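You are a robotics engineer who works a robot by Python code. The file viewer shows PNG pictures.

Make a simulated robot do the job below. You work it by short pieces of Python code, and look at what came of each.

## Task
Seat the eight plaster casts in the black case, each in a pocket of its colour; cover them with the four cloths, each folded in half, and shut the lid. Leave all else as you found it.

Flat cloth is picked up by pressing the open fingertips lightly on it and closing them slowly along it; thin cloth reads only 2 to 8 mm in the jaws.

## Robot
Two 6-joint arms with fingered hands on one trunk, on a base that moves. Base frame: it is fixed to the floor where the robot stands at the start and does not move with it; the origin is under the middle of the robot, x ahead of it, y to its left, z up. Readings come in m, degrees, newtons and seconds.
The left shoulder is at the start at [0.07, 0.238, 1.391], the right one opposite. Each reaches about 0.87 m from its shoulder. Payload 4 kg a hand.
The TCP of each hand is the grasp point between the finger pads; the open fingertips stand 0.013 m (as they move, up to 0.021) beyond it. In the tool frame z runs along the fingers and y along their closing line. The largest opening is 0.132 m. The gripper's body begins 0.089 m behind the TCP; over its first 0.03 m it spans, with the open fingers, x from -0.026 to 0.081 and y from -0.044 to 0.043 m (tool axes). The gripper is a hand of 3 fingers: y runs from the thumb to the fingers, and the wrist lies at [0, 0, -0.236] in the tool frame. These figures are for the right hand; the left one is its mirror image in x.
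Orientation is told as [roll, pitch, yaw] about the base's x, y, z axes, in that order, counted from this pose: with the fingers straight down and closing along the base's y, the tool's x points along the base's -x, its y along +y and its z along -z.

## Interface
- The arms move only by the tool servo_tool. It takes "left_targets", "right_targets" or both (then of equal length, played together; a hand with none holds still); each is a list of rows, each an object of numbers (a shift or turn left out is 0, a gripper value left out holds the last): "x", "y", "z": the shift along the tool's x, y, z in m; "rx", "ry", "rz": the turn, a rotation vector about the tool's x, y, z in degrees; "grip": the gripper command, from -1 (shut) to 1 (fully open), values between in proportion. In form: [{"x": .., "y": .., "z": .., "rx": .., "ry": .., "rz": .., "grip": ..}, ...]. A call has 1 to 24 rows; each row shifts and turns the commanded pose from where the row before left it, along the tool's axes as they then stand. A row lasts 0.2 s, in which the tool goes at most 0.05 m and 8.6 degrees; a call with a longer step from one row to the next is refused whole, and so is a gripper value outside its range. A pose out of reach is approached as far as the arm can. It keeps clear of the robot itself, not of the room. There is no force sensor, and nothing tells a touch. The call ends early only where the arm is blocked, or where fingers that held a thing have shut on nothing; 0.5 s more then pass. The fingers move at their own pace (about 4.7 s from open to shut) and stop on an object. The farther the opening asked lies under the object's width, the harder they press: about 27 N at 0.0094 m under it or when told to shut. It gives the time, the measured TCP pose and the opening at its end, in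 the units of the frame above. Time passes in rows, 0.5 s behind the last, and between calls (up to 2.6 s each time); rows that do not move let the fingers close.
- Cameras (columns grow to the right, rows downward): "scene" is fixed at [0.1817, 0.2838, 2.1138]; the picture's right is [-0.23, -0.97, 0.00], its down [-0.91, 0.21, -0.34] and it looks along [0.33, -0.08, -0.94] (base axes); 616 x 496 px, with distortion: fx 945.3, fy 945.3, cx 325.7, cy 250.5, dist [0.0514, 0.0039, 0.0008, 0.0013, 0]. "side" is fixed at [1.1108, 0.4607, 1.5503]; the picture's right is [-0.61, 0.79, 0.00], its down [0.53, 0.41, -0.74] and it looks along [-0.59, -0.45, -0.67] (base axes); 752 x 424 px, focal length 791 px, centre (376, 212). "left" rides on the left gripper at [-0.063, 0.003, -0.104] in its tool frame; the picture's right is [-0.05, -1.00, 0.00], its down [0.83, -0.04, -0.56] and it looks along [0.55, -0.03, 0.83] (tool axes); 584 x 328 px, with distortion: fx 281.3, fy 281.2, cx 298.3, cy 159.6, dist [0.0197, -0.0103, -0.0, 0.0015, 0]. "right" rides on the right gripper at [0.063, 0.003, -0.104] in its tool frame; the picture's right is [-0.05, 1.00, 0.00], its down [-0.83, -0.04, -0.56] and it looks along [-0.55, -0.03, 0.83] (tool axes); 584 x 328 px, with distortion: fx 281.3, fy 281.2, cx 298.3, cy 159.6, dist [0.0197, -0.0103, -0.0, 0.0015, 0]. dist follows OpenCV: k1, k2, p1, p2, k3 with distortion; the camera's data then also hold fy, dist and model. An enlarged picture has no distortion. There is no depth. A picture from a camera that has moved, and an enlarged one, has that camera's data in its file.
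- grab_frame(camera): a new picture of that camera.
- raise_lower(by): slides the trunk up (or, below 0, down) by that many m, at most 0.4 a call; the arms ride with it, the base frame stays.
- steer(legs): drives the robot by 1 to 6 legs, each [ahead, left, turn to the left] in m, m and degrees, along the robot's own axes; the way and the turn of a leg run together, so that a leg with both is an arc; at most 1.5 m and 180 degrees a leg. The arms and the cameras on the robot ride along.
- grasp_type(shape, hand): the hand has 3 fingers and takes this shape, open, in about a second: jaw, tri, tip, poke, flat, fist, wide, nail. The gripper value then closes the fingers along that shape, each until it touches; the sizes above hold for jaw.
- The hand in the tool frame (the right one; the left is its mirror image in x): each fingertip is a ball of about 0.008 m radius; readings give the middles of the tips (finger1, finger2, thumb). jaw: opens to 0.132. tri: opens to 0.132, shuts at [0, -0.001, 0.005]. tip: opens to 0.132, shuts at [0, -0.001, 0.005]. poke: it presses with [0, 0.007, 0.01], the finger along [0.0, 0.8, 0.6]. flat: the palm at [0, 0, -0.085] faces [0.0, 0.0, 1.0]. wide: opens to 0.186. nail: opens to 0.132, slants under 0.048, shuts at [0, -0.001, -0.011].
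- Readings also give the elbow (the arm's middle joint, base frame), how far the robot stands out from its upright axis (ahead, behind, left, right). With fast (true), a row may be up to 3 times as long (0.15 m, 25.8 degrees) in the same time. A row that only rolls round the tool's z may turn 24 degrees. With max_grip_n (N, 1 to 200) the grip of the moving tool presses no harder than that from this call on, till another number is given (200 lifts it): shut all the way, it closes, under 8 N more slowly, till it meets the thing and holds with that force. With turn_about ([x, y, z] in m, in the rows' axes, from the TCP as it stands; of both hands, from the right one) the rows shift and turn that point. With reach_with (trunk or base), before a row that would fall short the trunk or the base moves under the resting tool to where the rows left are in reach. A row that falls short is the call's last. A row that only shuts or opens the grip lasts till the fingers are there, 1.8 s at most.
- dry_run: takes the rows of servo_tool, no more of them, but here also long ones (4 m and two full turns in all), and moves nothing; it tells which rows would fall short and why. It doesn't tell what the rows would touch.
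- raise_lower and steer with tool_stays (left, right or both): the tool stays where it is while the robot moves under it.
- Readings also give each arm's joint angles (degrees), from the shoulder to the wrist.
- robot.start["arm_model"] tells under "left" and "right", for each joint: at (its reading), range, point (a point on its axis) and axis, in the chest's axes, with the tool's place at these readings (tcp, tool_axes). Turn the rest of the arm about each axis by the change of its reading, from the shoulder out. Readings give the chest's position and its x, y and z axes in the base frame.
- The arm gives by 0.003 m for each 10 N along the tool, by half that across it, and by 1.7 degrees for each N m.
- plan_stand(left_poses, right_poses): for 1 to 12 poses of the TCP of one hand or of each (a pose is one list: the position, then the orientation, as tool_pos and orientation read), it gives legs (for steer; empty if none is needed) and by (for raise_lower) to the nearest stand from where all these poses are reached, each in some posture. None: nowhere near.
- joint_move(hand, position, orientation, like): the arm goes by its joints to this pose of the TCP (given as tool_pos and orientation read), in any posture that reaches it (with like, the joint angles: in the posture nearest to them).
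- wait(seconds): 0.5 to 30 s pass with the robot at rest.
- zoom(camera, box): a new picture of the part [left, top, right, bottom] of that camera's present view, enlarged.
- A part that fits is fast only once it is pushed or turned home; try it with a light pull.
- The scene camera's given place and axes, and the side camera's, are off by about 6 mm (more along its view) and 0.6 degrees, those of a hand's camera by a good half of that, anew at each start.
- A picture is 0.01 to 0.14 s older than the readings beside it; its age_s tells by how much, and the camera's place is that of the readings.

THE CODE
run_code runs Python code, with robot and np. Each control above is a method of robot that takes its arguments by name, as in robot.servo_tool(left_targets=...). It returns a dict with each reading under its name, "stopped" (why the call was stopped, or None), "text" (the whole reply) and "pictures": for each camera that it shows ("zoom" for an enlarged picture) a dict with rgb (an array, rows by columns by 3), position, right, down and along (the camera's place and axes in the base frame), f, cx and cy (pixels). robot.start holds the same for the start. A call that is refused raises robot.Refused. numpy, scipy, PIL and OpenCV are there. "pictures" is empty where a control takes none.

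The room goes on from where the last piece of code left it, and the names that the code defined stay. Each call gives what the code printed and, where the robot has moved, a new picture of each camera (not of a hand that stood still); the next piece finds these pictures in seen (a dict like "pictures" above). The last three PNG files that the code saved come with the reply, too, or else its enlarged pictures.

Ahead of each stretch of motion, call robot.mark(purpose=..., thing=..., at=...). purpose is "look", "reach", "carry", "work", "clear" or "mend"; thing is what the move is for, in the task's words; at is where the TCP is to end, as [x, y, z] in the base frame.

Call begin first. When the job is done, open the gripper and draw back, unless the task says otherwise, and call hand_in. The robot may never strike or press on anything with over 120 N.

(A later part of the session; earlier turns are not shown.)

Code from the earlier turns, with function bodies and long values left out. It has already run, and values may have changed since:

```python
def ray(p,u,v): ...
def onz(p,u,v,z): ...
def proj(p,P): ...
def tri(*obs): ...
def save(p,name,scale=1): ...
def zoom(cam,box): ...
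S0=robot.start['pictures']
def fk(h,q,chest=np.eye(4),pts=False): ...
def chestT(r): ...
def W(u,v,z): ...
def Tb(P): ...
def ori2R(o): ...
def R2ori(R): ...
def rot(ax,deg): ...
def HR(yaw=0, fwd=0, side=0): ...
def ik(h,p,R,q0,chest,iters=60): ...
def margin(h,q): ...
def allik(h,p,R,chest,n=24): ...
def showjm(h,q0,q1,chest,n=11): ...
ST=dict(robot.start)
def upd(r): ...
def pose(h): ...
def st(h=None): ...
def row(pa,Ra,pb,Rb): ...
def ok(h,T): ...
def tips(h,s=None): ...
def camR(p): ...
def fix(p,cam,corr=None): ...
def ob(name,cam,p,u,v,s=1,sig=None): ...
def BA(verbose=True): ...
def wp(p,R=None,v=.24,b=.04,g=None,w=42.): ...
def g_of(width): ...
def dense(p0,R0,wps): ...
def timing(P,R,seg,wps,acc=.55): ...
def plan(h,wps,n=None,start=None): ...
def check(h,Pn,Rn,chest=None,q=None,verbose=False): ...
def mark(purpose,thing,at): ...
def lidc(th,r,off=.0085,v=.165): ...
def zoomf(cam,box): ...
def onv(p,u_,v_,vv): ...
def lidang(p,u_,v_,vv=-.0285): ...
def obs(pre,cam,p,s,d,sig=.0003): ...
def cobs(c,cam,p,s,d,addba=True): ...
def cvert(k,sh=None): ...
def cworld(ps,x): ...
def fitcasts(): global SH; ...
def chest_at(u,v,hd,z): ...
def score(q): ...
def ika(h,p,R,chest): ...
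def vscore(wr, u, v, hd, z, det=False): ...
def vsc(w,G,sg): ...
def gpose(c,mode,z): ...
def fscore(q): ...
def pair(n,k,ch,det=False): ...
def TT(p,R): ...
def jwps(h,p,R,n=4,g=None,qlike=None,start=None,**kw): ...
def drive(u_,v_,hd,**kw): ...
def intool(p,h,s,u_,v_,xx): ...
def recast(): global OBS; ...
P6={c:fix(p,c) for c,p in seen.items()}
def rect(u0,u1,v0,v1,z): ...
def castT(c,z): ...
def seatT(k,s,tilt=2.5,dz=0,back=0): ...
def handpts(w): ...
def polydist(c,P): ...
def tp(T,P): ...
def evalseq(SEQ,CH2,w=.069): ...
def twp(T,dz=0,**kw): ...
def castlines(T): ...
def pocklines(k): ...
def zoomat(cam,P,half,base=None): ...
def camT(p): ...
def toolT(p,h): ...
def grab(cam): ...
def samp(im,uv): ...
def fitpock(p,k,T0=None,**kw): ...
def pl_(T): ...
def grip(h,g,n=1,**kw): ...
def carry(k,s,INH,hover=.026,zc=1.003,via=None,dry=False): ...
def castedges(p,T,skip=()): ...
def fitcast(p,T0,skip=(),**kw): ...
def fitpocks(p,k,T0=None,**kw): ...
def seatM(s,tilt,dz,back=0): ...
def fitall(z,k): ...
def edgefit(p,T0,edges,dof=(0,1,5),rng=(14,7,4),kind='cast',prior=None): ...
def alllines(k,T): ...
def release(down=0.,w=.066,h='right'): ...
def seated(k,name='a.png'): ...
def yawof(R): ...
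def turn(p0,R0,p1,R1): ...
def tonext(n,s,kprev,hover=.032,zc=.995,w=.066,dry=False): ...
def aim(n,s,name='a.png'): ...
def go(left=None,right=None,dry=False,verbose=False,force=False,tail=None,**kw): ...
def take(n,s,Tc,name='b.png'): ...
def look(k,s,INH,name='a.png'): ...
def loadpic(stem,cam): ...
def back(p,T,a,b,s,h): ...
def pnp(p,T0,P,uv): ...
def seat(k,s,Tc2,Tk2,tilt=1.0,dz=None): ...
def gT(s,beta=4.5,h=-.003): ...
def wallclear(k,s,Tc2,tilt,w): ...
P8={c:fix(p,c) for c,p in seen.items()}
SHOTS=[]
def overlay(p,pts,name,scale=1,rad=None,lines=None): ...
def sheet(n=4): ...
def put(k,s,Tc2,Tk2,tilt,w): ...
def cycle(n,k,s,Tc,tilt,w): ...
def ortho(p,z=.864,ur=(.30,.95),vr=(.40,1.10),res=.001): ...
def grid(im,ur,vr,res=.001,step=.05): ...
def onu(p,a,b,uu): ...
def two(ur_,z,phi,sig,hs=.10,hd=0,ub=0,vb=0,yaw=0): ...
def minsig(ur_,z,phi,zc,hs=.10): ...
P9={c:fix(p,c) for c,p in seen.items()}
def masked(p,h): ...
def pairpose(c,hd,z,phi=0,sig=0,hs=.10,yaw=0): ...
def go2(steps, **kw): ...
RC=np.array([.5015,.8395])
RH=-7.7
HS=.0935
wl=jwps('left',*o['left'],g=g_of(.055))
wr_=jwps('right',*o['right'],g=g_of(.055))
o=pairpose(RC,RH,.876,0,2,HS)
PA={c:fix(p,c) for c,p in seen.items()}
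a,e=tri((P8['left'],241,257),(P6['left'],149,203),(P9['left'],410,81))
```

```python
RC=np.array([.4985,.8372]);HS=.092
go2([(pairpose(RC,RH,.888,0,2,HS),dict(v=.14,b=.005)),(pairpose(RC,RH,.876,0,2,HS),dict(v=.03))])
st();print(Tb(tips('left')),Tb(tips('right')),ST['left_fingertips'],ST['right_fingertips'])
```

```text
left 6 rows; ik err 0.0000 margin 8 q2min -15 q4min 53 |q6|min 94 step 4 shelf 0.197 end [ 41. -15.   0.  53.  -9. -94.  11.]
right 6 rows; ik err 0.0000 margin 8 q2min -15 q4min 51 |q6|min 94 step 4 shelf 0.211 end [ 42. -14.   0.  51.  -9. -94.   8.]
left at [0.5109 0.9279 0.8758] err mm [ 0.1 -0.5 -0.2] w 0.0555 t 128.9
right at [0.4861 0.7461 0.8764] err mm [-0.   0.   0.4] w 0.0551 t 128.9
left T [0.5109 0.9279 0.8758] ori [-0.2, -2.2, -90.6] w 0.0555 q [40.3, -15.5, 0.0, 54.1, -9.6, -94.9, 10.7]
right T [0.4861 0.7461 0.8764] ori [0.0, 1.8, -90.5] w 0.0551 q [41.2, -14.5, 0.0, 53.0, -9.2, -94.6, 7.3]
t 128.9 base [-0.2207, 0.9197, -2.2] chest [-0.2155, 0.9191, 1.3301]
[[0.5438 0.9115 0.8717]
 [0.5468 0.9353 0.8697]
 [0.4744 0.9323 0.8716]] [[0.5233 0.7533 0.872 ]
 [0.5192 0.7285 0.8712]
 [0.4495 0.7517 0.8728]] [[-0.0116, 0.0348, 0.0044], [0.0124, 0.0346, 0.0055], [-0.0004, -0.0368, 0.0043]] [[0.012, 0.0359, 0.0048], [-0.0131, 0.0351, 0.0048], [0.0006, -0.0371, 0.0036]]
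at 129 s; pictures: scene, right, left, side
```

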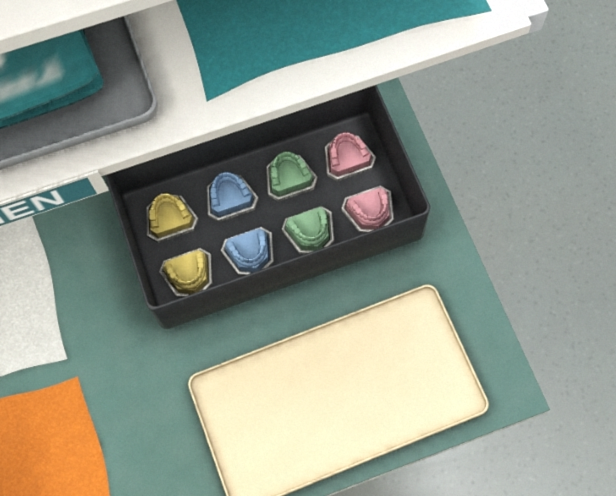

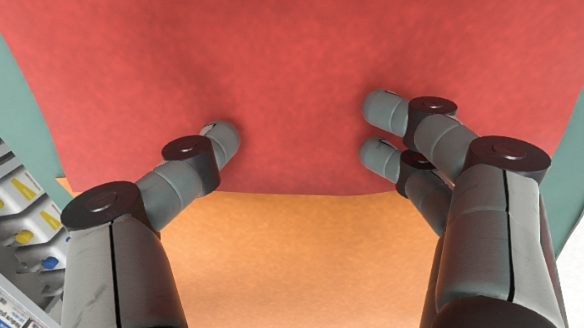

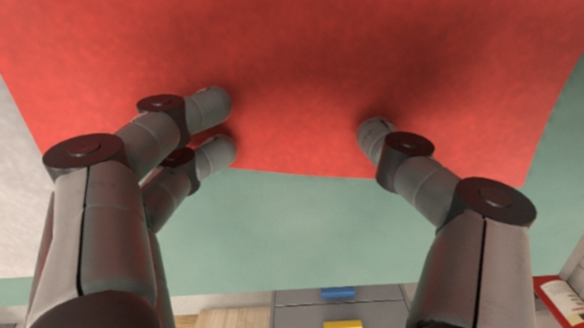

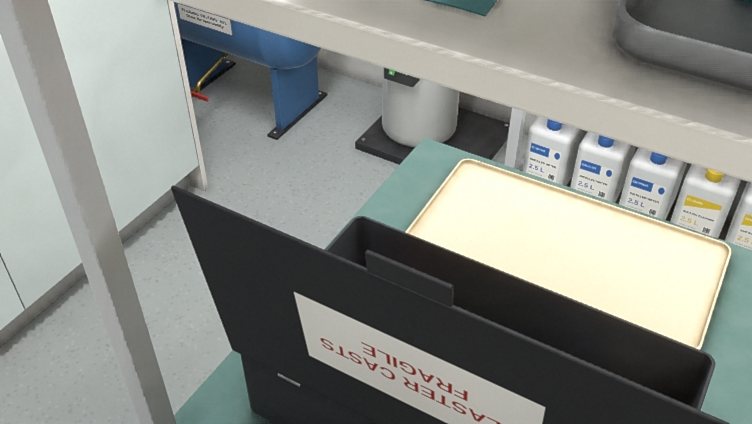

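```python
za={h:zoomf(h,[170,70,470,238]) for h in('left','right')}
def both(rows,**kw):
    r=upd(robot.servo_tool(left_targets=[dict(x) for x in rows],right_targets=[dict(x) for x in rows],**kw));return r
both([dict(z=.0025)]);st();print(ST['left_fingertips'],ST['right_fingertips'])
zb={h:zoomf(h,[170,70,470,238]) for h in('left','right')}
save(np.vstack([np.hstack([za[h]['rgb'],zb[h]['rgb']]) for h in za]),'a.png')
```

```text
left T [0.5112 0.9277 0.8756] ori [0.1, -2.2, -90.6] w 0.0551 q [40.3, -15.4, 0.0, 53.9, -9.7, -94.6, 10.8]
right T [0.4863 0.746  0.8761] ori [0.2, 1.8, -90.5] w 0.0551 q [41.3, -14.5, 0.0, 52.7, -9.2, -94.3, 7.3]
t 129.2 base [-0.2207, 0.9197, -2.2] chest [-0.2166, 0.919, 1.3301]
[[-0.0116, 0.0348, 0.0044], [0.0124, 0.0346, 0.0055], [-0.0004, -0.0368, 0.0043]] [[0.012, 0.0359, 0.0048], [-0.0131, 0.0351, 0.0048], [0.0006, -0.0371, 0.0036]]
at 129 s; pictures: scene, side, a.png
```

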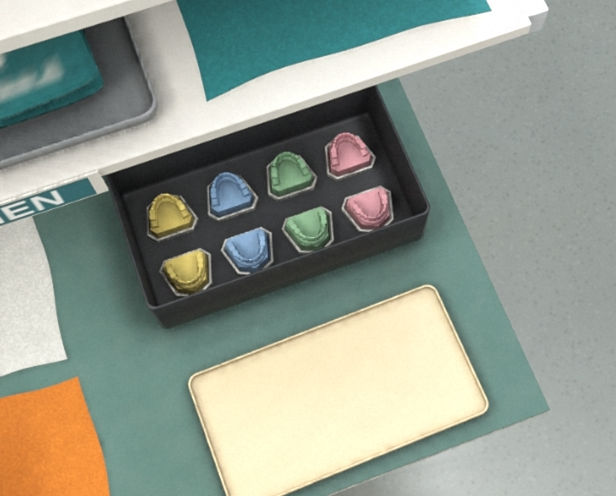

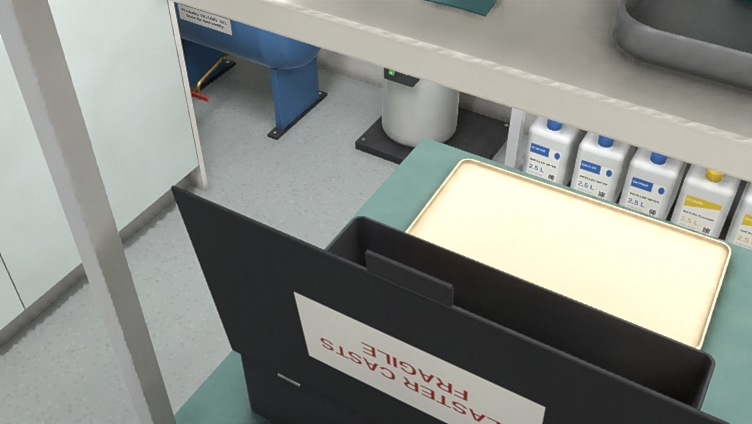

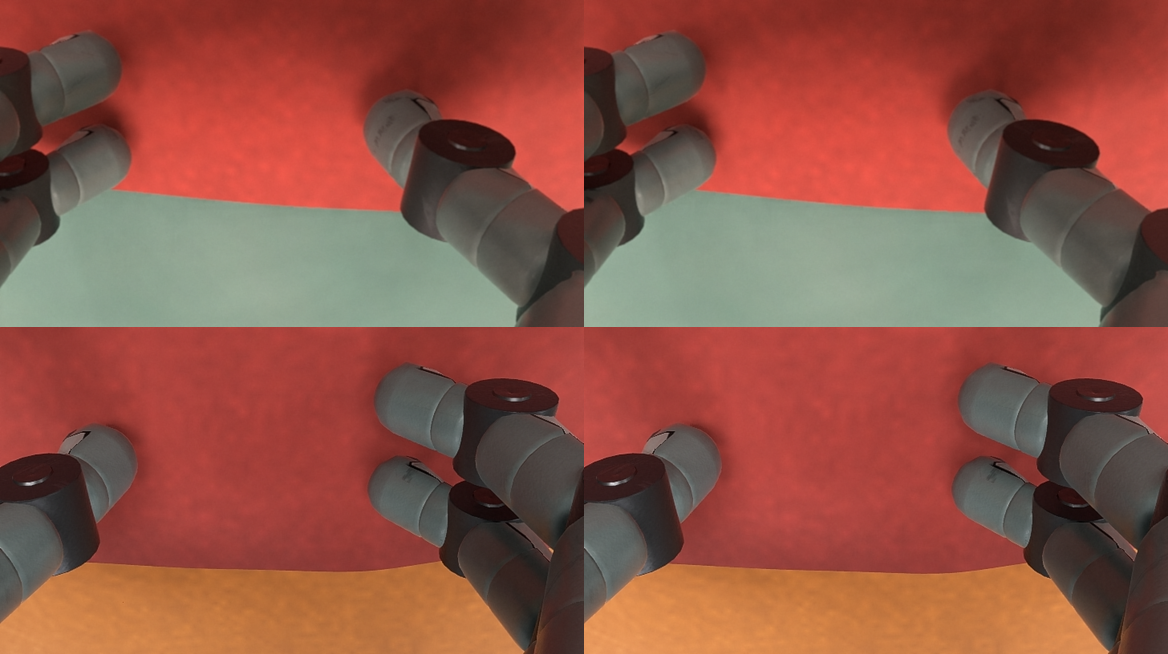

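```python
mark('work','the red cloth',W(*RC,1.0))
both([dict(grip=g_of(w)) for w in np.arange(.050,.011,-.0055)]+[dict(grip=-1.),dict(grip=-1.)],max_grip_n=200);st()
print(ST['left_fingertips'],ST['right_fingertips'])
```

```text
STOPPED: stopped in row 2 (left hand): the held thing left the tool; the commanded pose is now the measured one
left T [0.5105 0.9279 0.8762] ori [-0.1, -2.1, -90.5] w 0.0451 q [40.4, -15.5, 0.0, 54.0, -9.7, -94.9, 10.8]
right T [0.4867 0.7463 0.8755] ori [0.1, 1.8, -90.4] w 0.0244 q [41.5, -14.5, 0.0, 52.2, -9.1, -94.2, 7.4]
t 130.8 base [-0.2207, 0.9197, -2.2] chest [-0.2165, 0.9191, 1.3299]
[[-0.0117, 0.0312, 0.0058], [0.0124, 0.0307, 0.0052], [0.0, -0.0328, 0.0039]] [[0.0115, 0.0175, 0.0044], [-0.0109, 0.0187, 0.0037], [0.0002, -0.018, 0.0033]]
at 131 s; pictures: scene, right, left, side
```

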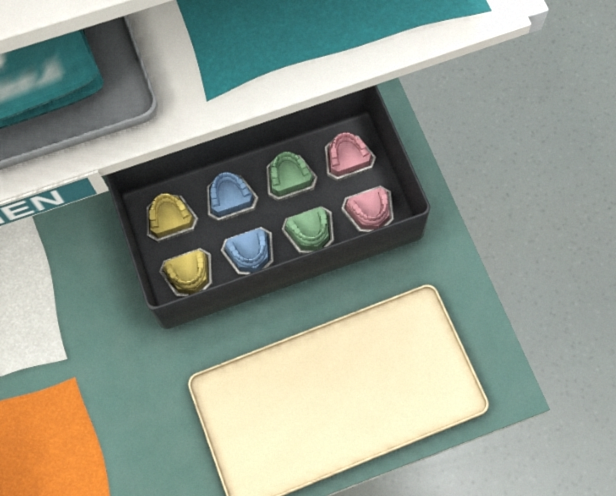

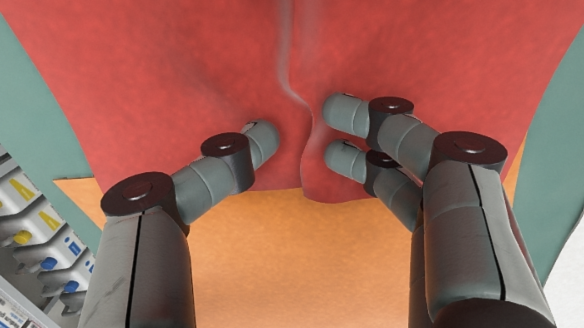

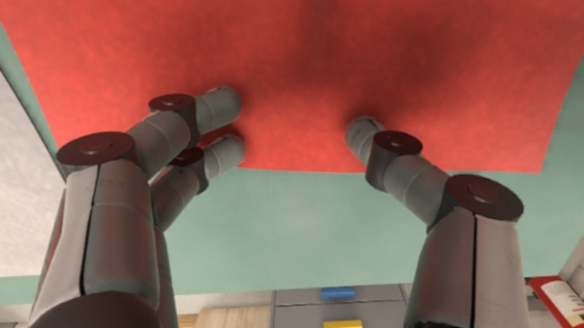

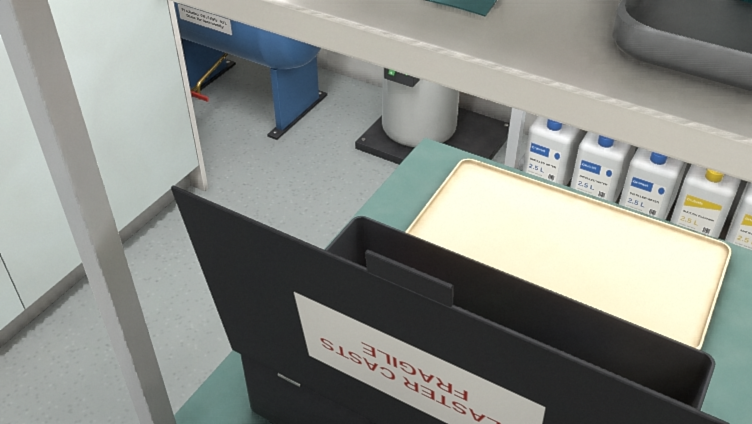

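```python
r=upd(robot.servo_tool(left_targets=[dict(z=.0018,grip=-1.)]+[dict(grip=-1.)]*2,right_targets=[dict(z=.001,grip=-1.)]+[dict(grip=-1.)]*2));st()
print(ST['left_fingertips'],ST['right_fingertips'])
```

```text
left T [0.5123 0.9277 0.8762] ori [0.3, -2.1, -90.6] w 0.0229 q [40.3, -15.5, 0.0, 54.2, -9.8, -94.6, 10.7]
right T [0.4868 0.746  0.8749] ori [0.0, 1.9, -90.5] w 0.0122 q [41.4, -14.5, 0.0, 52.3, -9.0, -94.1, 7.4]
t 132.3 base [-0.2206, 0.9197, -2.2] chest [-0.2159, 0.9189, 1.33]
[[-0.0114, 0.0169, 0.0045], [0.0124, 0.0281, 0.0052], [0.0004, -0.0184, 0.0042]] [[0.0122, 0.008, 0.0022], [-0.012, 0.0087, 0.0018], [-0.0007, -0.0058, 0.0001]]
at 132 s; pictures: scene, right, left, side
```

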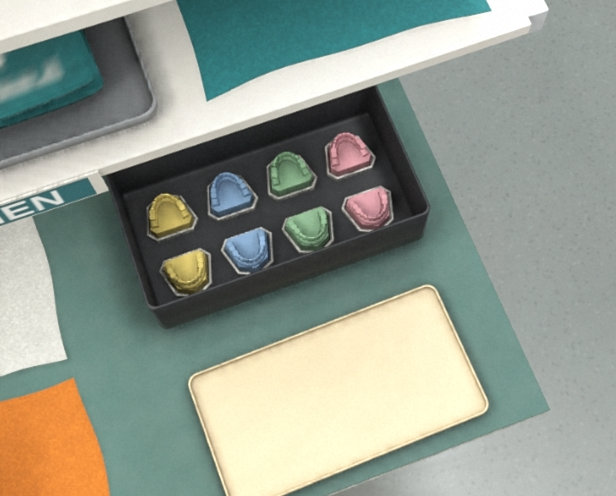

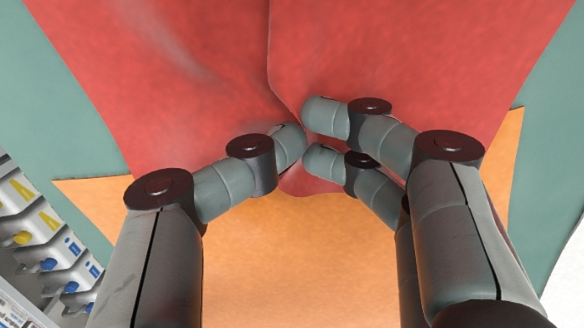

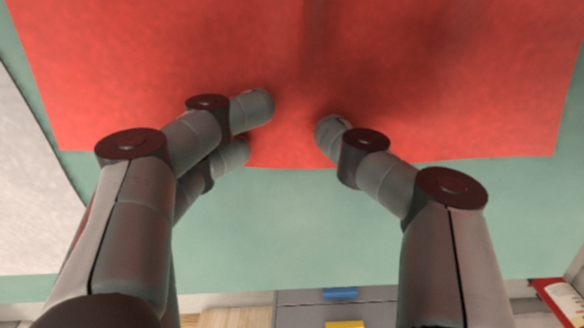

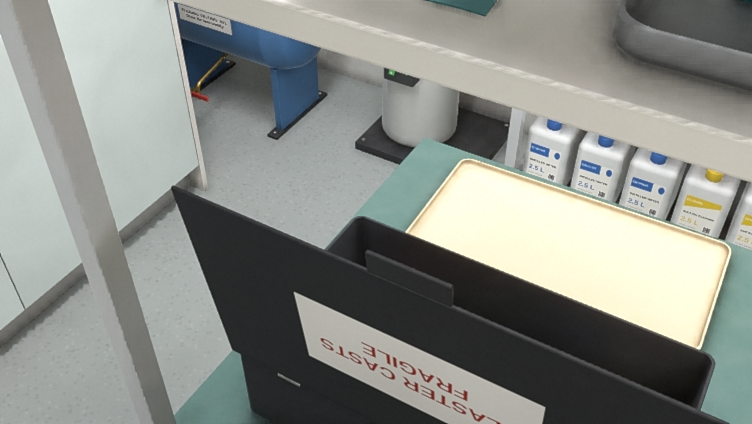

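```python
PB={c:fix(p,c) for c,p in seen.items()}
for nm,uv in(('NL',(553,157)),('FL',(59,150)),('edge',(298,169)),('far',(5,0)),('near',(583,20))): print(nm,Tb(onz(PB['left'],*uv,.864)))
for nm,uv in(('near',(12,0)),('near2',(130,172)),('far',(578,0)),('far2',(490,145)),('orNL',(52,180)),('orFL',(524,106))): print(nm,Tb(onz(PB['right'],*uv,.865)))
print(Tb(tips('left')))
zb={h:zoomf(h,[170,30,440,200]) for h in('left','right')}
save(np.hstack([zb[h]['rgb'] for h in zb]),'a.png',1.2)
```

```text
NL [0.3858 0.9537 0.864 ]
FL [0.6317 0.9279 0.864 ]
edge [0.5137 0.9498 0.864 ]
far [0.6172 0.8635 0.864 ]
near [0.398  0.8903 0.864 ]
near [0.3888 0.8178 0.865 ]
near2 [0.3937 0.7368 0.865 ]
far [0.5968 0.7785 0.865 ]
far2 [0.5754 0.72   0.865 ]
orNL [0.35   0.7394 0.865 ]
orFL [0.5868 0.7382 0.865 ]
[[0.5275 0.914  0.8722]
 [0.5418 0.936  0.8707]
 [0.4941 0.9304 0.8719]]
at 133 s; pictures: a.png
```

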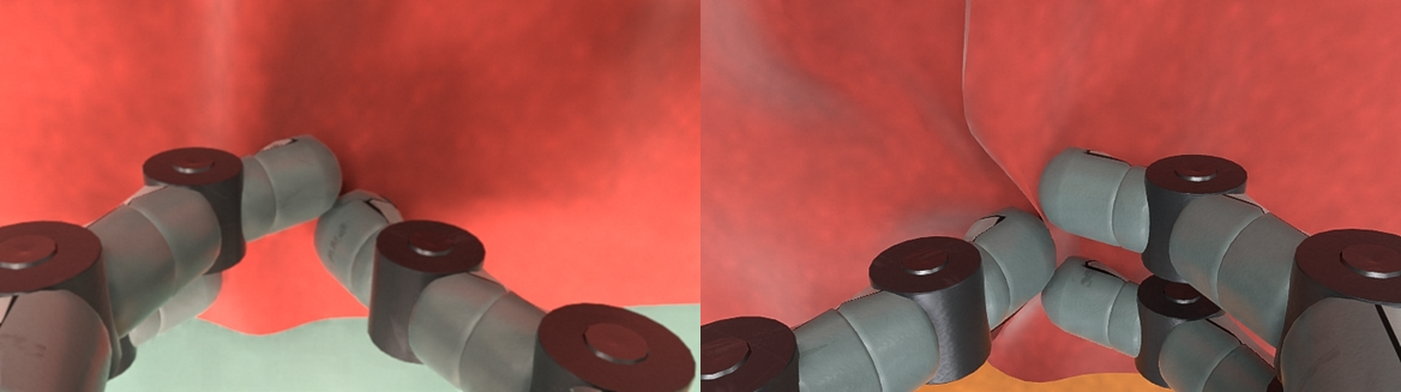

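```python
mark('mend','the red cloth',W(.508,.924,.875))
p0,R0=pose('left');Rl=two(0,0,0,0,0,RH)['left'][1]
upd(robot.servo_tool(left_targets=[dict(z=-.007),dict(grip=g_of(.052))]));st('left')
go(left=[wp(W(.5075,.925,.882),Rl,v=.05,b=.002),wp(W(.5075,.925,.8745),Rl,v=.02)]);st('left');print(ST['left_fingertips'])
```

```text
left T [0.5104 0.9282 0.8799] ori [-0.3, -2.2, -90.6] w 0.0514 q [40.3, -15.5, 0.0, 54.8, -9.6, -95.7, 10.7]
t 134.4 base [-0.2207, 0.9197, -2.2] chest [-0.2159, 0.919, 1.3299]
left 3 rows; ik err 0.0000 margin 7 q2min -16 q4min 52 |q6|min 94 step 1 shelf 0.254 end [ 41. -16.   0.  52. -12. -94.  12.]
left at [0.5088 0.9263 0.8774] err mm [1.3 1.3 2.9] w 0.0518 t 135.5
left T [0.5088 0.9263 0.8774] ori [-0.1, -0.9, -90.5] w 0.0518 q [40.2, -16.3, 0.0, 54.3, -11.6, -95.3, 11.1]
t 135.5 base [-0.2207, 0.9197, -2.2] chest [-0.2158, 0.9191, 1.33]
[[-0.0122, 0.0341, 0.005], [0.012, 0.0339, 0.0049], [0.0, -0.0353, 0.0033]]
at 136 s; pictures: scene, left, side
```

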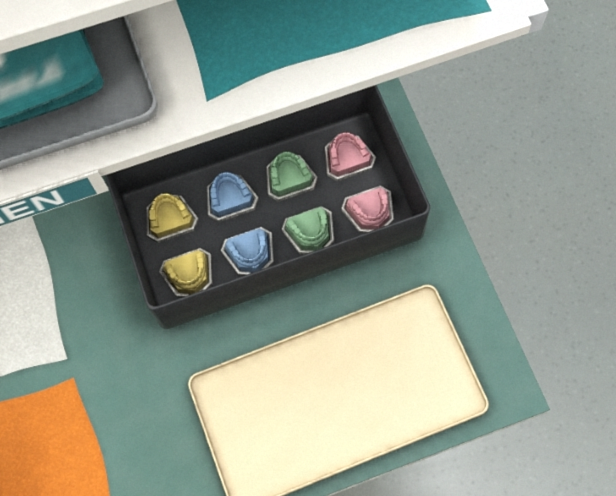

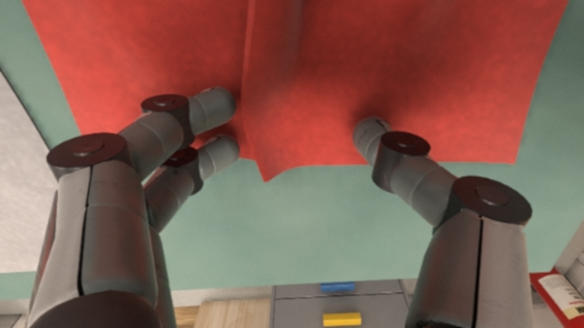

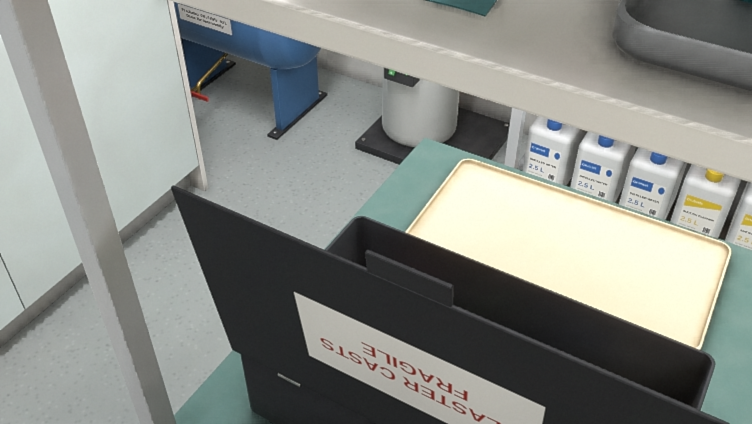

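```python
upd(robot.servo_tool(left_targets=[dict(grip=-1.)]*3));st();print(ST['left_fingertips'],ST['right_fingertips'])
```

```text
left T [0.5088 0.9262 0.8772] ori [-0.1, -0.9, -90.5] w 0.0 q [40.2, -16.3, 0.0, 54.2, -11.6, -95.2, 11.1]
right T [0.4869 0.7457 0.8756] ori [0.0, 1.8, -90.5] w 0.0092 q [41.5, -14.4, 0.0, 52.3, -9.0, -94.2, 7.4]
t 138.7 base [-0.2207, 0.9197, -2.2] chest [-0.2161, 0.9189, 1.33]
[[-0.0124, 0.007, 0.0069], [0.0124, 0.0065, 0.0056], [-0.0004, -0.0085, 0.005]] [[0.0121, 0.0078, 0.0032], [-0.012, 0.007, 0.0028], [-0.0007, -0.0058, 0.0001]]
at 139 s; pictures: scene, left, side
```

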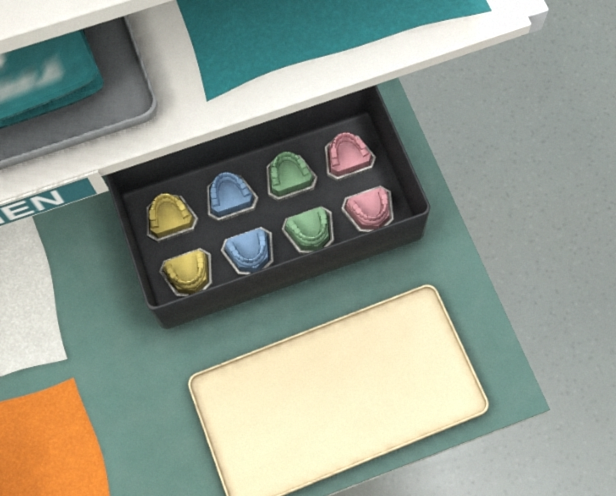

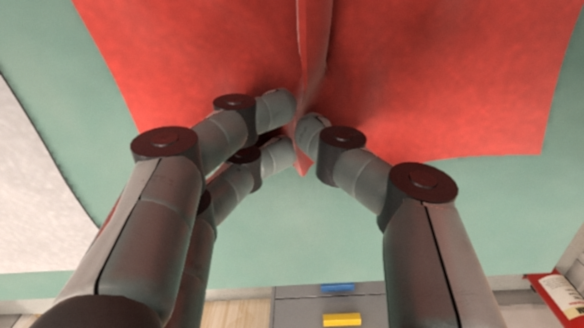

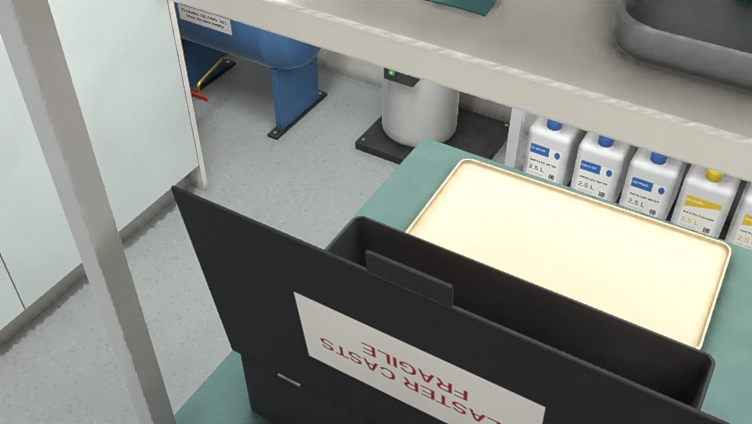

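```python
mark('work','the red cloth',W(*RC,1.0))
RC=np.array([.4975,.836]);HS=.091
go2([(pairpose(RC,RH,.925,0,2.5,HS),dict(v=.06))])
```

```text
left 5 rows; ik err 0.0000 margin 7 q2min -16 q4min 54 |q6|min 96 step 2 shelf 0.213 end [  42.  -16.    0.   60.  -10. -102.   10.]
right 5 rows; ik err 0.0000 margin 8 q2min -15 q4min 52 |q6|min 95 step 2 shelf 0.226 end [  43.  -15.    0.   59.   -9. -102.    7.]
left hand would fall short: row 2, 3, 4, 5 (row 2: the arm would meet the robot's body; short by 0.009 m and 0.0 degrees; the last pose is in reach with the trunk moved by 0.05 m; with reach_with the robot looks for a place from which the rows are in reach)
left fingertips at the last pose, as now bent (base frame): [[0.397, 0.97, 0.918], [0.396, 0.994, 0.918], [0.382, 0.983, 0.92]]
right fingertips at the last pose, as now bent (base frame): [[0.395, 0.813, 0.92], [0.394, 0.789, 0.919], [0.381, 0.801, 0.922]]
Traceback (most recent call last):
  File "code86", line 4, in <module>
    go2([(pairpose(RC,RH,.925,0,2.5,HS),dict(v=.06))])
    ~~~^^^^^^^^^^^^^^^^^^^^^^^^^^^^^^^^^^^^^^^^^^^^^^^
  File "code76", line 6, in go2
    return go(left=[wp(*o['left'],**k) for o,k in steps],right=[wp(*o['right'],**k) for o,k in steps],**kw)
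  File "code54", line 11, in go
    if 'fall short' in tx: print(tx);raise RuntimeError('dry run')
                                     ^^^^^^^^^^^^^^^^^^^^^^^^^^^^^
RuntimeError: dry run
at 139 s; pictures: scene, side
```

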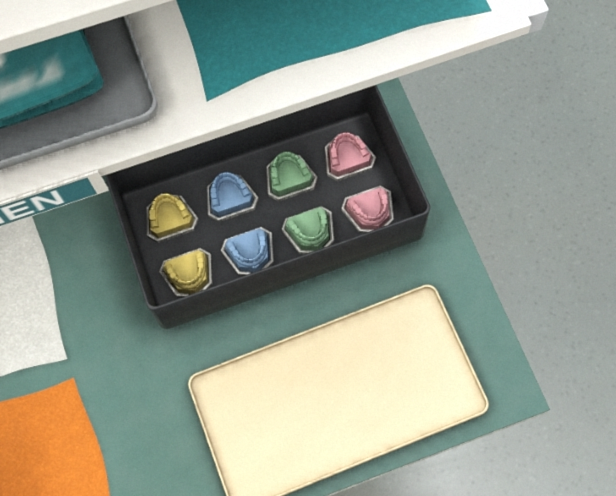

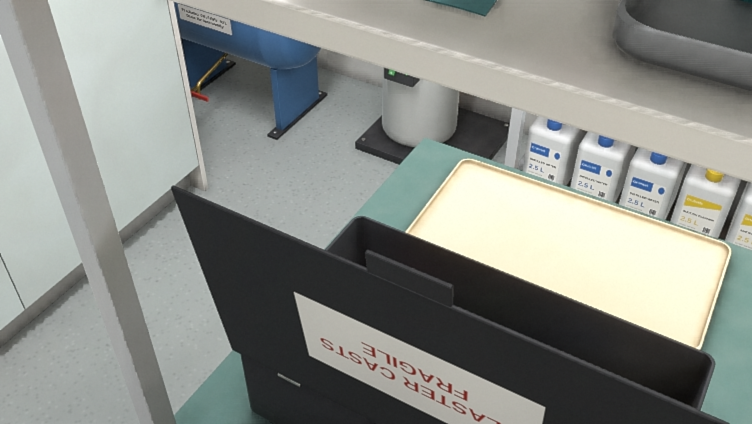

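```python
go2([(pairpose(RC+[.004,0],RH,.925,0,6,HS),dict(v=.06))])
```

```text
left 5 rows; ik err 0.0000 margin 7 q2min -16 q4min 54 |q6|min 96 step 2 shelf 0.212 end [  42.  -14.    0.   60.   -5. -102.   10.]
right 5 rows; ik err 0.0000 margin 9 q2min -14 q4min 52 |q6|min 95 step 2 shelf 0.226 end [  43.  -13.    0.   58.   -4. -101.    7.]
left at [0.514  0.9265 0.9241] err mm [ 0.3  0.3 -0.9] w 0.0 t 140.3
right at [0.4892 0.7466 0.923 ] err mm [-0.1  0.7 -2. ] w 0.0067 t 140.3
at 140 s; pictures: scene, right, left, side
```

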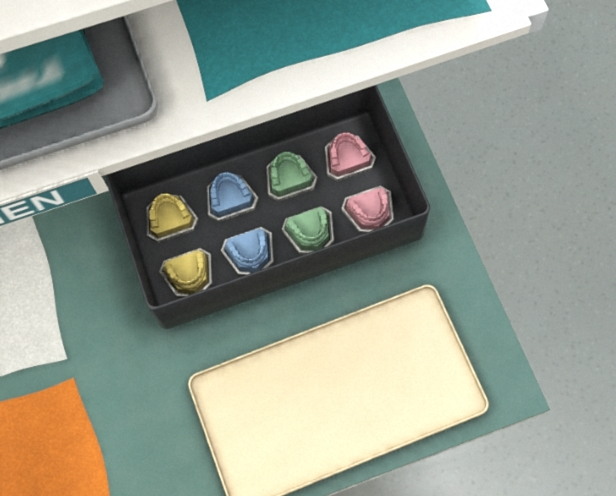

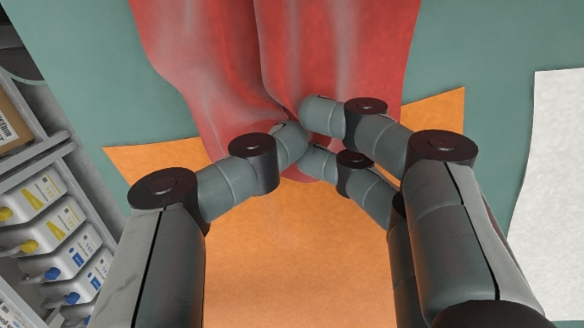

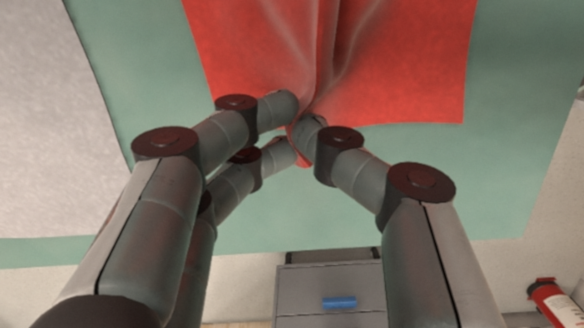

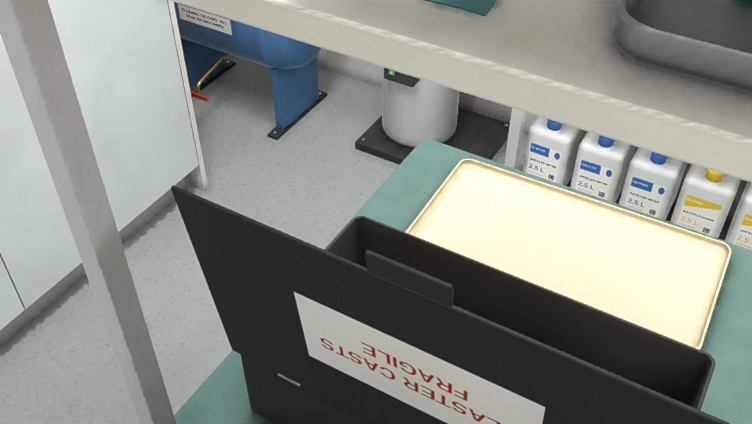

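```python
def base():
    x,y,h0=ST['robot x, y, heading'];a=Tb([x,y,0]);return a[0],a[1],h0-7.2
def relpose(ur_,z,phi=0,sig=6,hs=None,dv=0,dh=0):
    ub,vb,hd=base();t=np.radians(hd)
    return pairpose([ub+ur_*np.cos(t)-dv*np.sin(t),vb+ur_*np.sin(t)+dv*np.cos(t)],hd+dh,z,phi,sig,hs or HS)
go2([(pairpose(RC+[.006,0],RH,.975,2,6,HS),dict(v=.1)),(relpose(.645,1.012,5,6),dict(v=.1))])
```

```text
left 6 rows; ik err 0.0000 margin 7 q2min -15 q4min 63 |q6|min 104 step 3 shelf 0.129 end [  49.  -14.    0.   63.   -4. -107.    8.]
right 6 rows; ik err 0.0000 margin 7 q2min -15 q4min 61 |q6|min 103 step 3 shelf 0.152 end [  49.  -15.    0.   64.   -5. -107.    9.]
left at [0.5474 0.9246 1.0127] err mm [-0.1  0.   0.7] w 0.0 t 142.0
right at [0.5176 0.7449 1.0121] err mm [-0.1 -0.1  0.1] w 0.0059 t 142.0
at 142 s; pictures: scene, right, left, side
```

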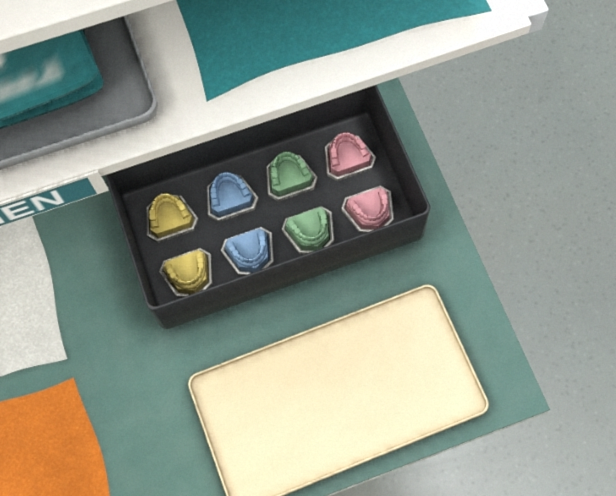

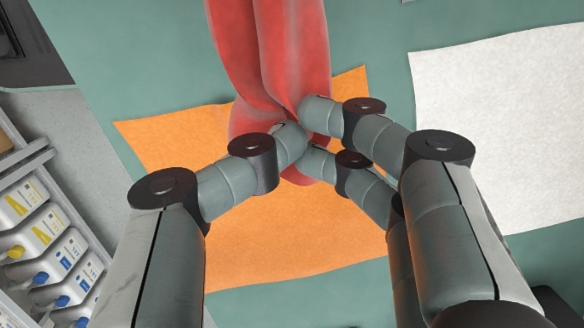

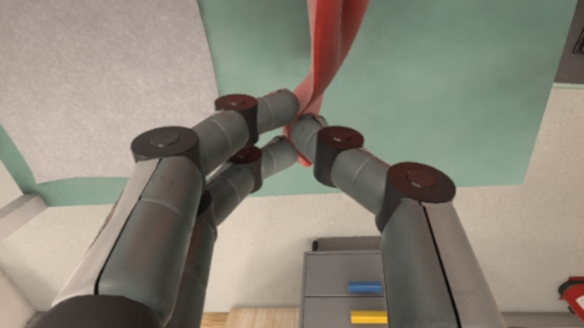

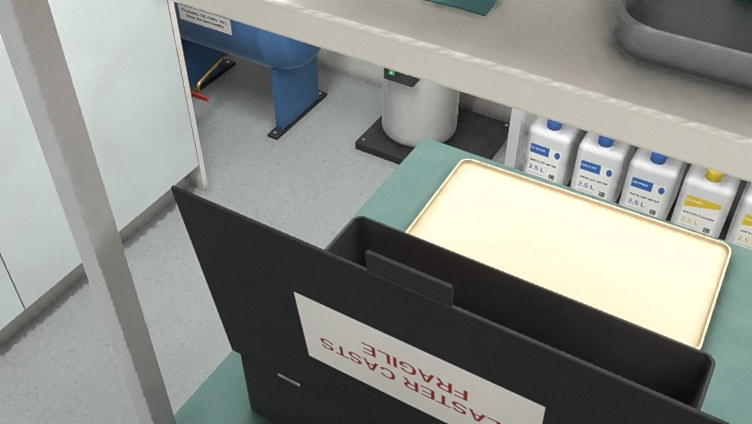

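```python
mark('carry','the folded red cloth to the case',W(.72,.117,.925))
drive(-.10,.117,0);st()
SHOTS.clear();overlay(zoomf('scene',[220,200,440,380]),None,'');overlay(zoomf('side',[400,110,700,280]),None,'');sheet()
```

```text
leg [0.0712, -0.821, 9.4] now [-0.097   0.1164] -0.3 t 146.9
left T [0.5459 0.2033 1.012 ] ori [4.7, -6.0, -83.5] w 0.0 q [48.8, -14.7, 0.0, 64.4, -5.0, -108.2, 8.7]
right T [0.544  0.0214 1.0115] ori [5.0, 6.0, -82.5] w 0.0059 q [48.2, -14.6, 0.0, 65.4, -4.9, -108.3, 8.4]
t 146.9 base [-0.1108, 0.1033, 6.9] chest [-0.1078, 0.1034, 1.3299]
at 148 s; pictures: scene, right, left, side, a.png
```

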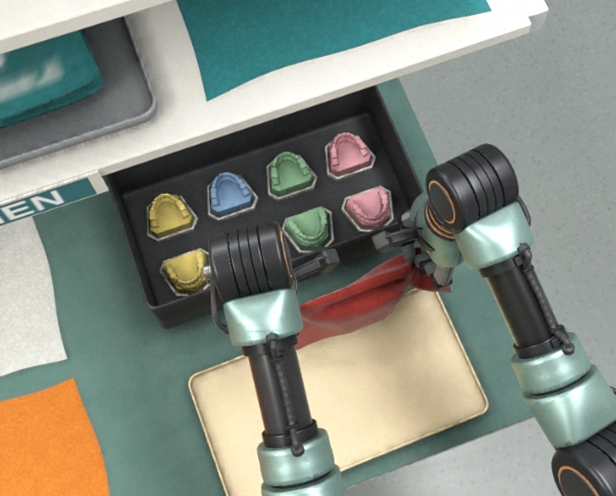

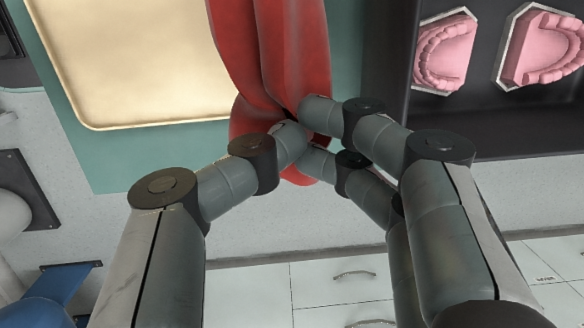

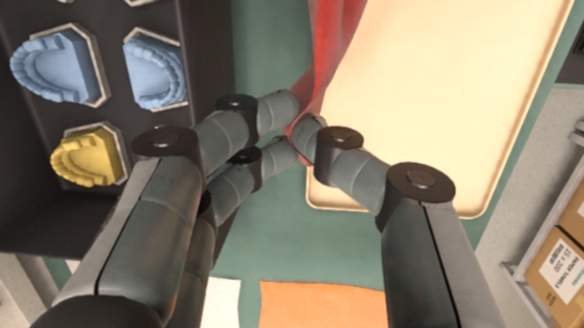

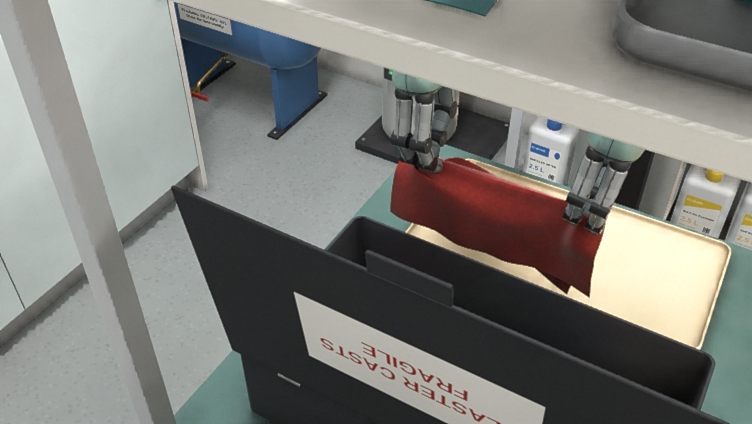

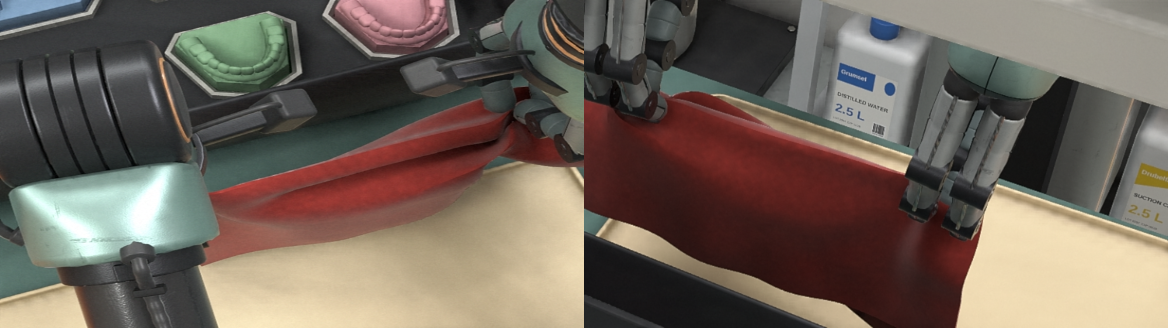

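```python
PC={c:fix(p,c) for c,p in seen.items()}
for nm,uv,uu in(('L1',(590,297),.545),('L2',(566,293),.545),('Ltop',(602,233),.545),('R',(391,211),.56),('Rtop',(399,163),.545),('mid',(490,255),.555),('midtop',(520,184),.545)): print(nm,onu(PC['side'],*uv,uu).round(3),onu(PC['side'],*uv,uu-.015).round(3))
save(zoomf('side',[370,135,630,305]),'a.png',1.3)
```

```text
L1 [0.545 0.226 0.899] [0.53  0.224 0.883]
L2 [0.545 0.2   0.891] [0.53  0.197 0.875]
Ltop [0.545 0.221 0.994] [0.53  0.218 0.98 ]
R [ 0.56  -0.015  0.928] [ 0.545 -0.024  0.913]
Rtop [ 0.545 -0.014  0.99 ] [ 0.53  -0.022  0.977]
mid [0.555 0.11  0.914] [0.54  0.105 0.899]
midtop [0.545 0.128 1.02 ] [0.53  0.124 1.007]
at 150 s; pictures: a.png
```

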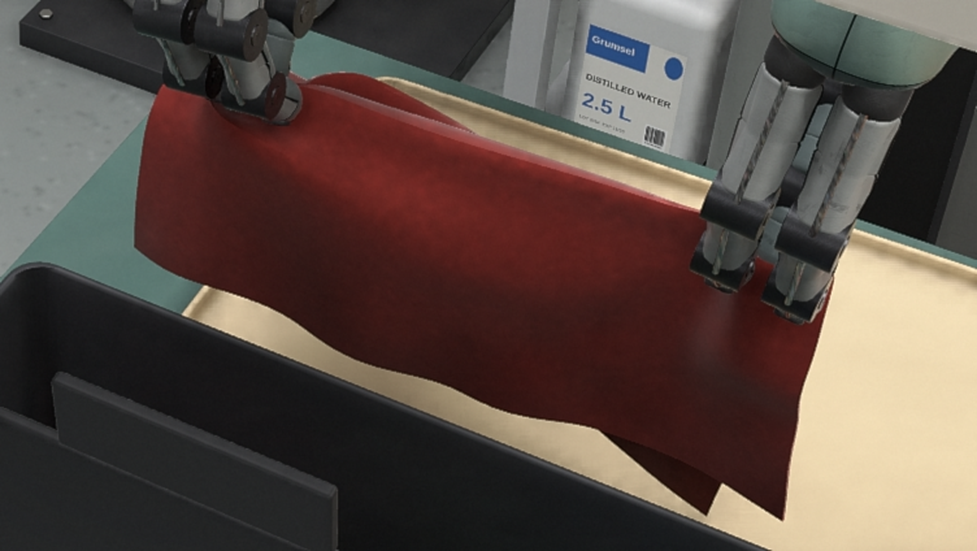

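```python
drive(.04,.128,0);st()
VC=.126
go2([(pairpose([.74,VC],0,1.032,14,4,HS),dict(v=.12)),(pairpose([.795,VC],0,1.032,24,3,HS),dict(v=.1))])
SHOTS.clear();overlay(zoomf('scene',[200,90,440,250]),None,'');overlay(zoomf('side',[300,150,640,342]),None,'');sheet()
```

```text
leg [0.1369, 0.012, 0.3] now [0.0387 0.125 ] 0.0 t 152.4
left T [0.6825 0.2148 1.012 ] ori [4.7, -5.9, -83.4] w 0.0 q [48.8, -14.7, 0.0, 64.4, -5.0, -108.2, 8.7]
right T [0.6807 0.0324 1.0112] ori [5.0, 6.0, -82.4] w 0.0059 q [48.2, -14.6, 0.0, 65.5, -4.9, -108.3, 8.4]
t 152.4 base [0.0227, 0.1289, 7.2] chest [0.0266, 0.1306, 1.3299]
left 7 rows; ik err 0.0000 margin 9 q2min -14 q4min 45 |q6|min 81 step 5 shelf 0.097 end [ 59. -13.   0.  45.  -8. -81.   9.]
right 7 rows; ik err 0.0000 margin 8 q2min -15 q4min 44 |q6|min 80 step 5 shelf 0.097 end [ 60. -14.   0.  44.  -9. -80.   9.]
left at [0.7947 0.2168 1.0321] err mm [-0.3 -0.2  0.1] w 0.0 t 155.0
right at [0.7943 0.0349 1.0318] err mm [-0.7 -0.1 -0.2] w 0.0059 t 155.0
at 156 s; pictures: scene, right, left, side, a.png
```

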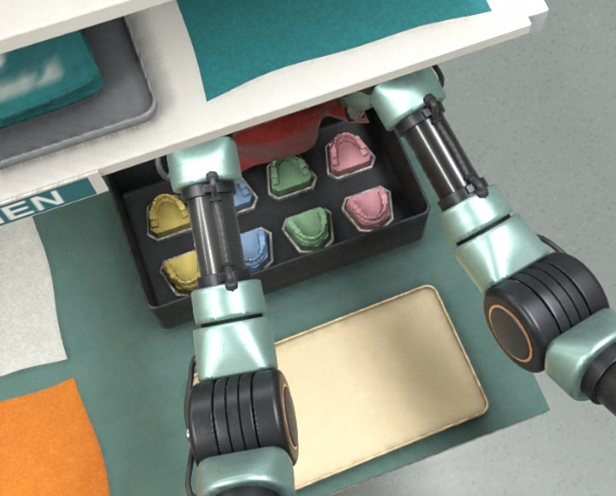

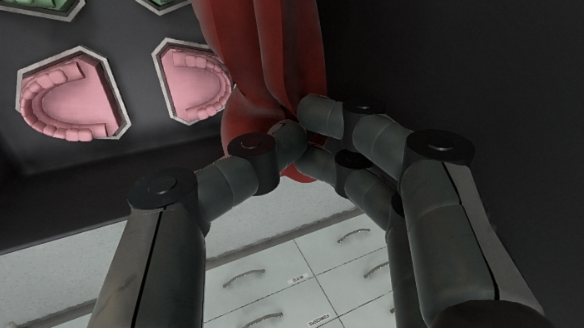

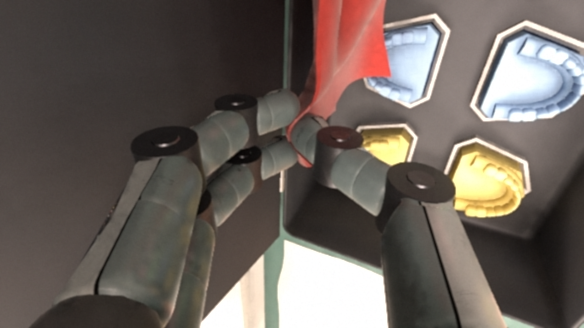

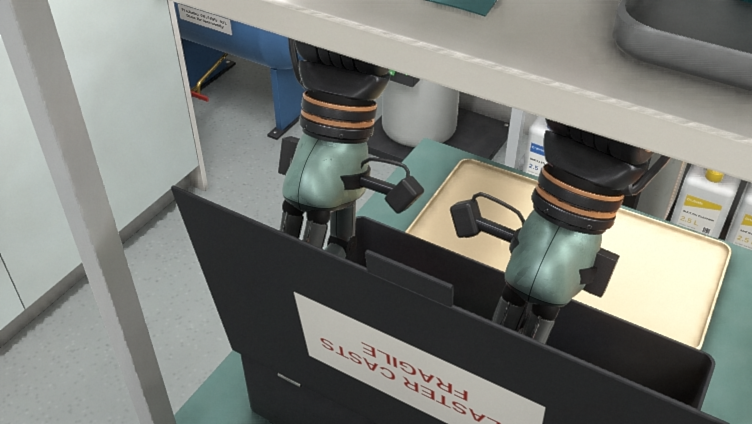

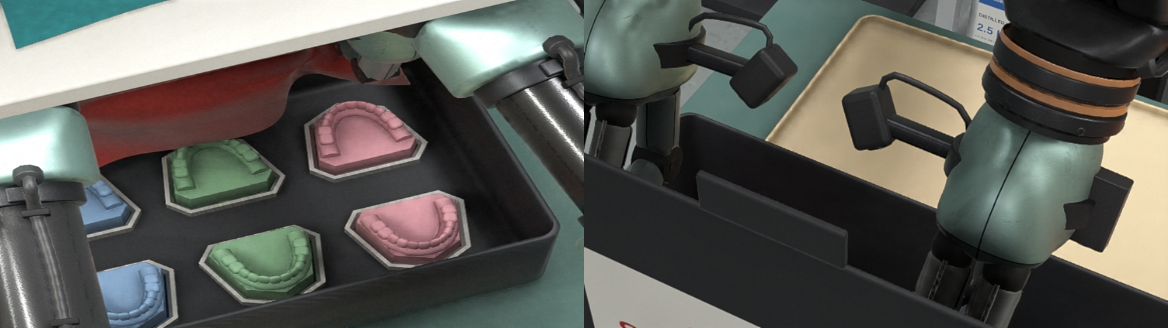

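```python
PD={c:fix(p,c) for c,p in seen.items()}
for z_ in(.915,.94,.97):
    print(z_,'sc',[Tb(onz(PD['scene'],a,b,z_))[:2].round(3).tolist() for a,b in((240,168),(290,157),(314,146),(322,122),(367,122))],'L',[Tb(onz(PD['left'],a,b,z_))[:2].round(3).tolist() for a,b in((389,76),(385,0))],'R',[Tb(onz(PD['right'],a,b,z_))[:2].round(3).tolist() for a,b in((193,0),(232,70),(221,135))])
def gam(p,g=.55): q=dict(p);q['rgb']=(255*(np.asarray(p['rgb'])/255.)**g).astype(np.uint8);return q
SHOTS.clear();overlay(gam(zoomf('scene',[225,90,385,180])),None,'');overlay(gam(zoomf('right',[120,0,440,190])),None,'');sheet()
```

```text
0.915 sc [[0.786, 0.184], [0.777, 0.113], [0.781, 0.076], [0.812, 0.052], [0.789, -0.007]] L [[0.773, 0.21], [0.785, 0.162]] R [[0.772, 0.089], [0.789, 0.042], [0.771, -0.008]]
0.94 sc [[0.774, 0.186], [0.765, 0.116], [0.769, 0.08], [0.799, 0.057], [0.777, -0.002]] L [[0.77, 0.204], [0.782, 0.162]] R [[0.769, 0.089], [0.785, 0.048], [0.769, 0.003]]
0.97 sc [[0.759, 0.188], [0.751, 0.12], [0.755, 0.084], [0.784, 0.062], [0.762, 0.005]] L [[0.767, 0.197], [0.777, 0.161]] R [[0.767, 0.089], [0.78, 0.054], [0.766, 0.017]]
at 156 s; pictures: a.png
```

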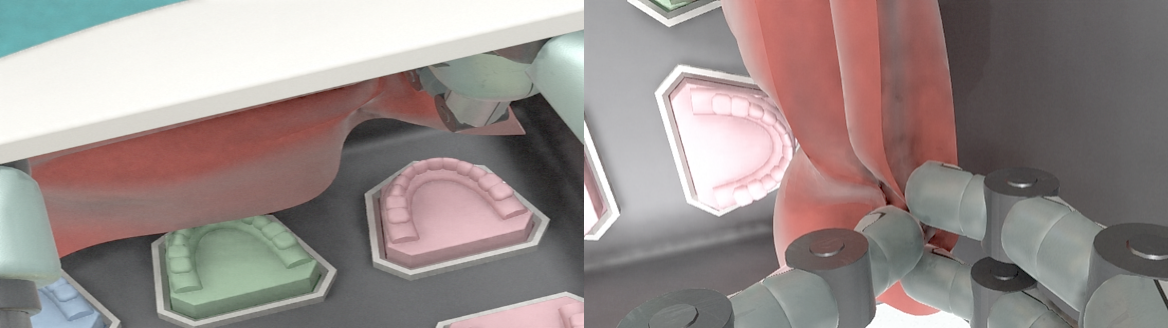

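```python
P_=lambda u_,z_,phi,sig,vc=None: pairpose([u_,VC if vc is None else vc],0,z_,phi,sig,HS)
go2([(P_(.808,1.024,31,3),dict(v=.05,b=.006)),(P_(.805,.998,31,3),dict(v=.06,b=.01)),(P_(.785,.970,29,3),dict(v=.07,b=.015)),(P_(.755,.945,25,5),dict(v=.07,b=.015)),(P_(.722,.932,20,9),dict(v=.06))])
SHOTS.clear();overlay(gam(zoomf('scene',[200,100,420,225])),None,'');sheet()
```

```text
left 13 rows; ik err 0.0000 margin 9 q2min -14 q4min 47 |q6|min 71 step 4 shelf 0.115 end [ 39. -13.   0.  63.  -3. -83.   5.]
right 13 rows; ik err 0.0000 margin 8 q2min -15 q4min 47 |q6|min 71 step 4 shelf 0.116 end [ 40. -13.   0.  63.  -4. -82.   5.]
left at [0.7215 0.2171 0.932 ] err mm [-0.5  0.1  0. ] w 0.0 t 159.7
right at [0.7211 0.0345 0.9324] err mm [-0.9 -0.5  0.4] w 0.0059 t 159.7
at 160 s; pictures: scene, right, left, side, a.png
```

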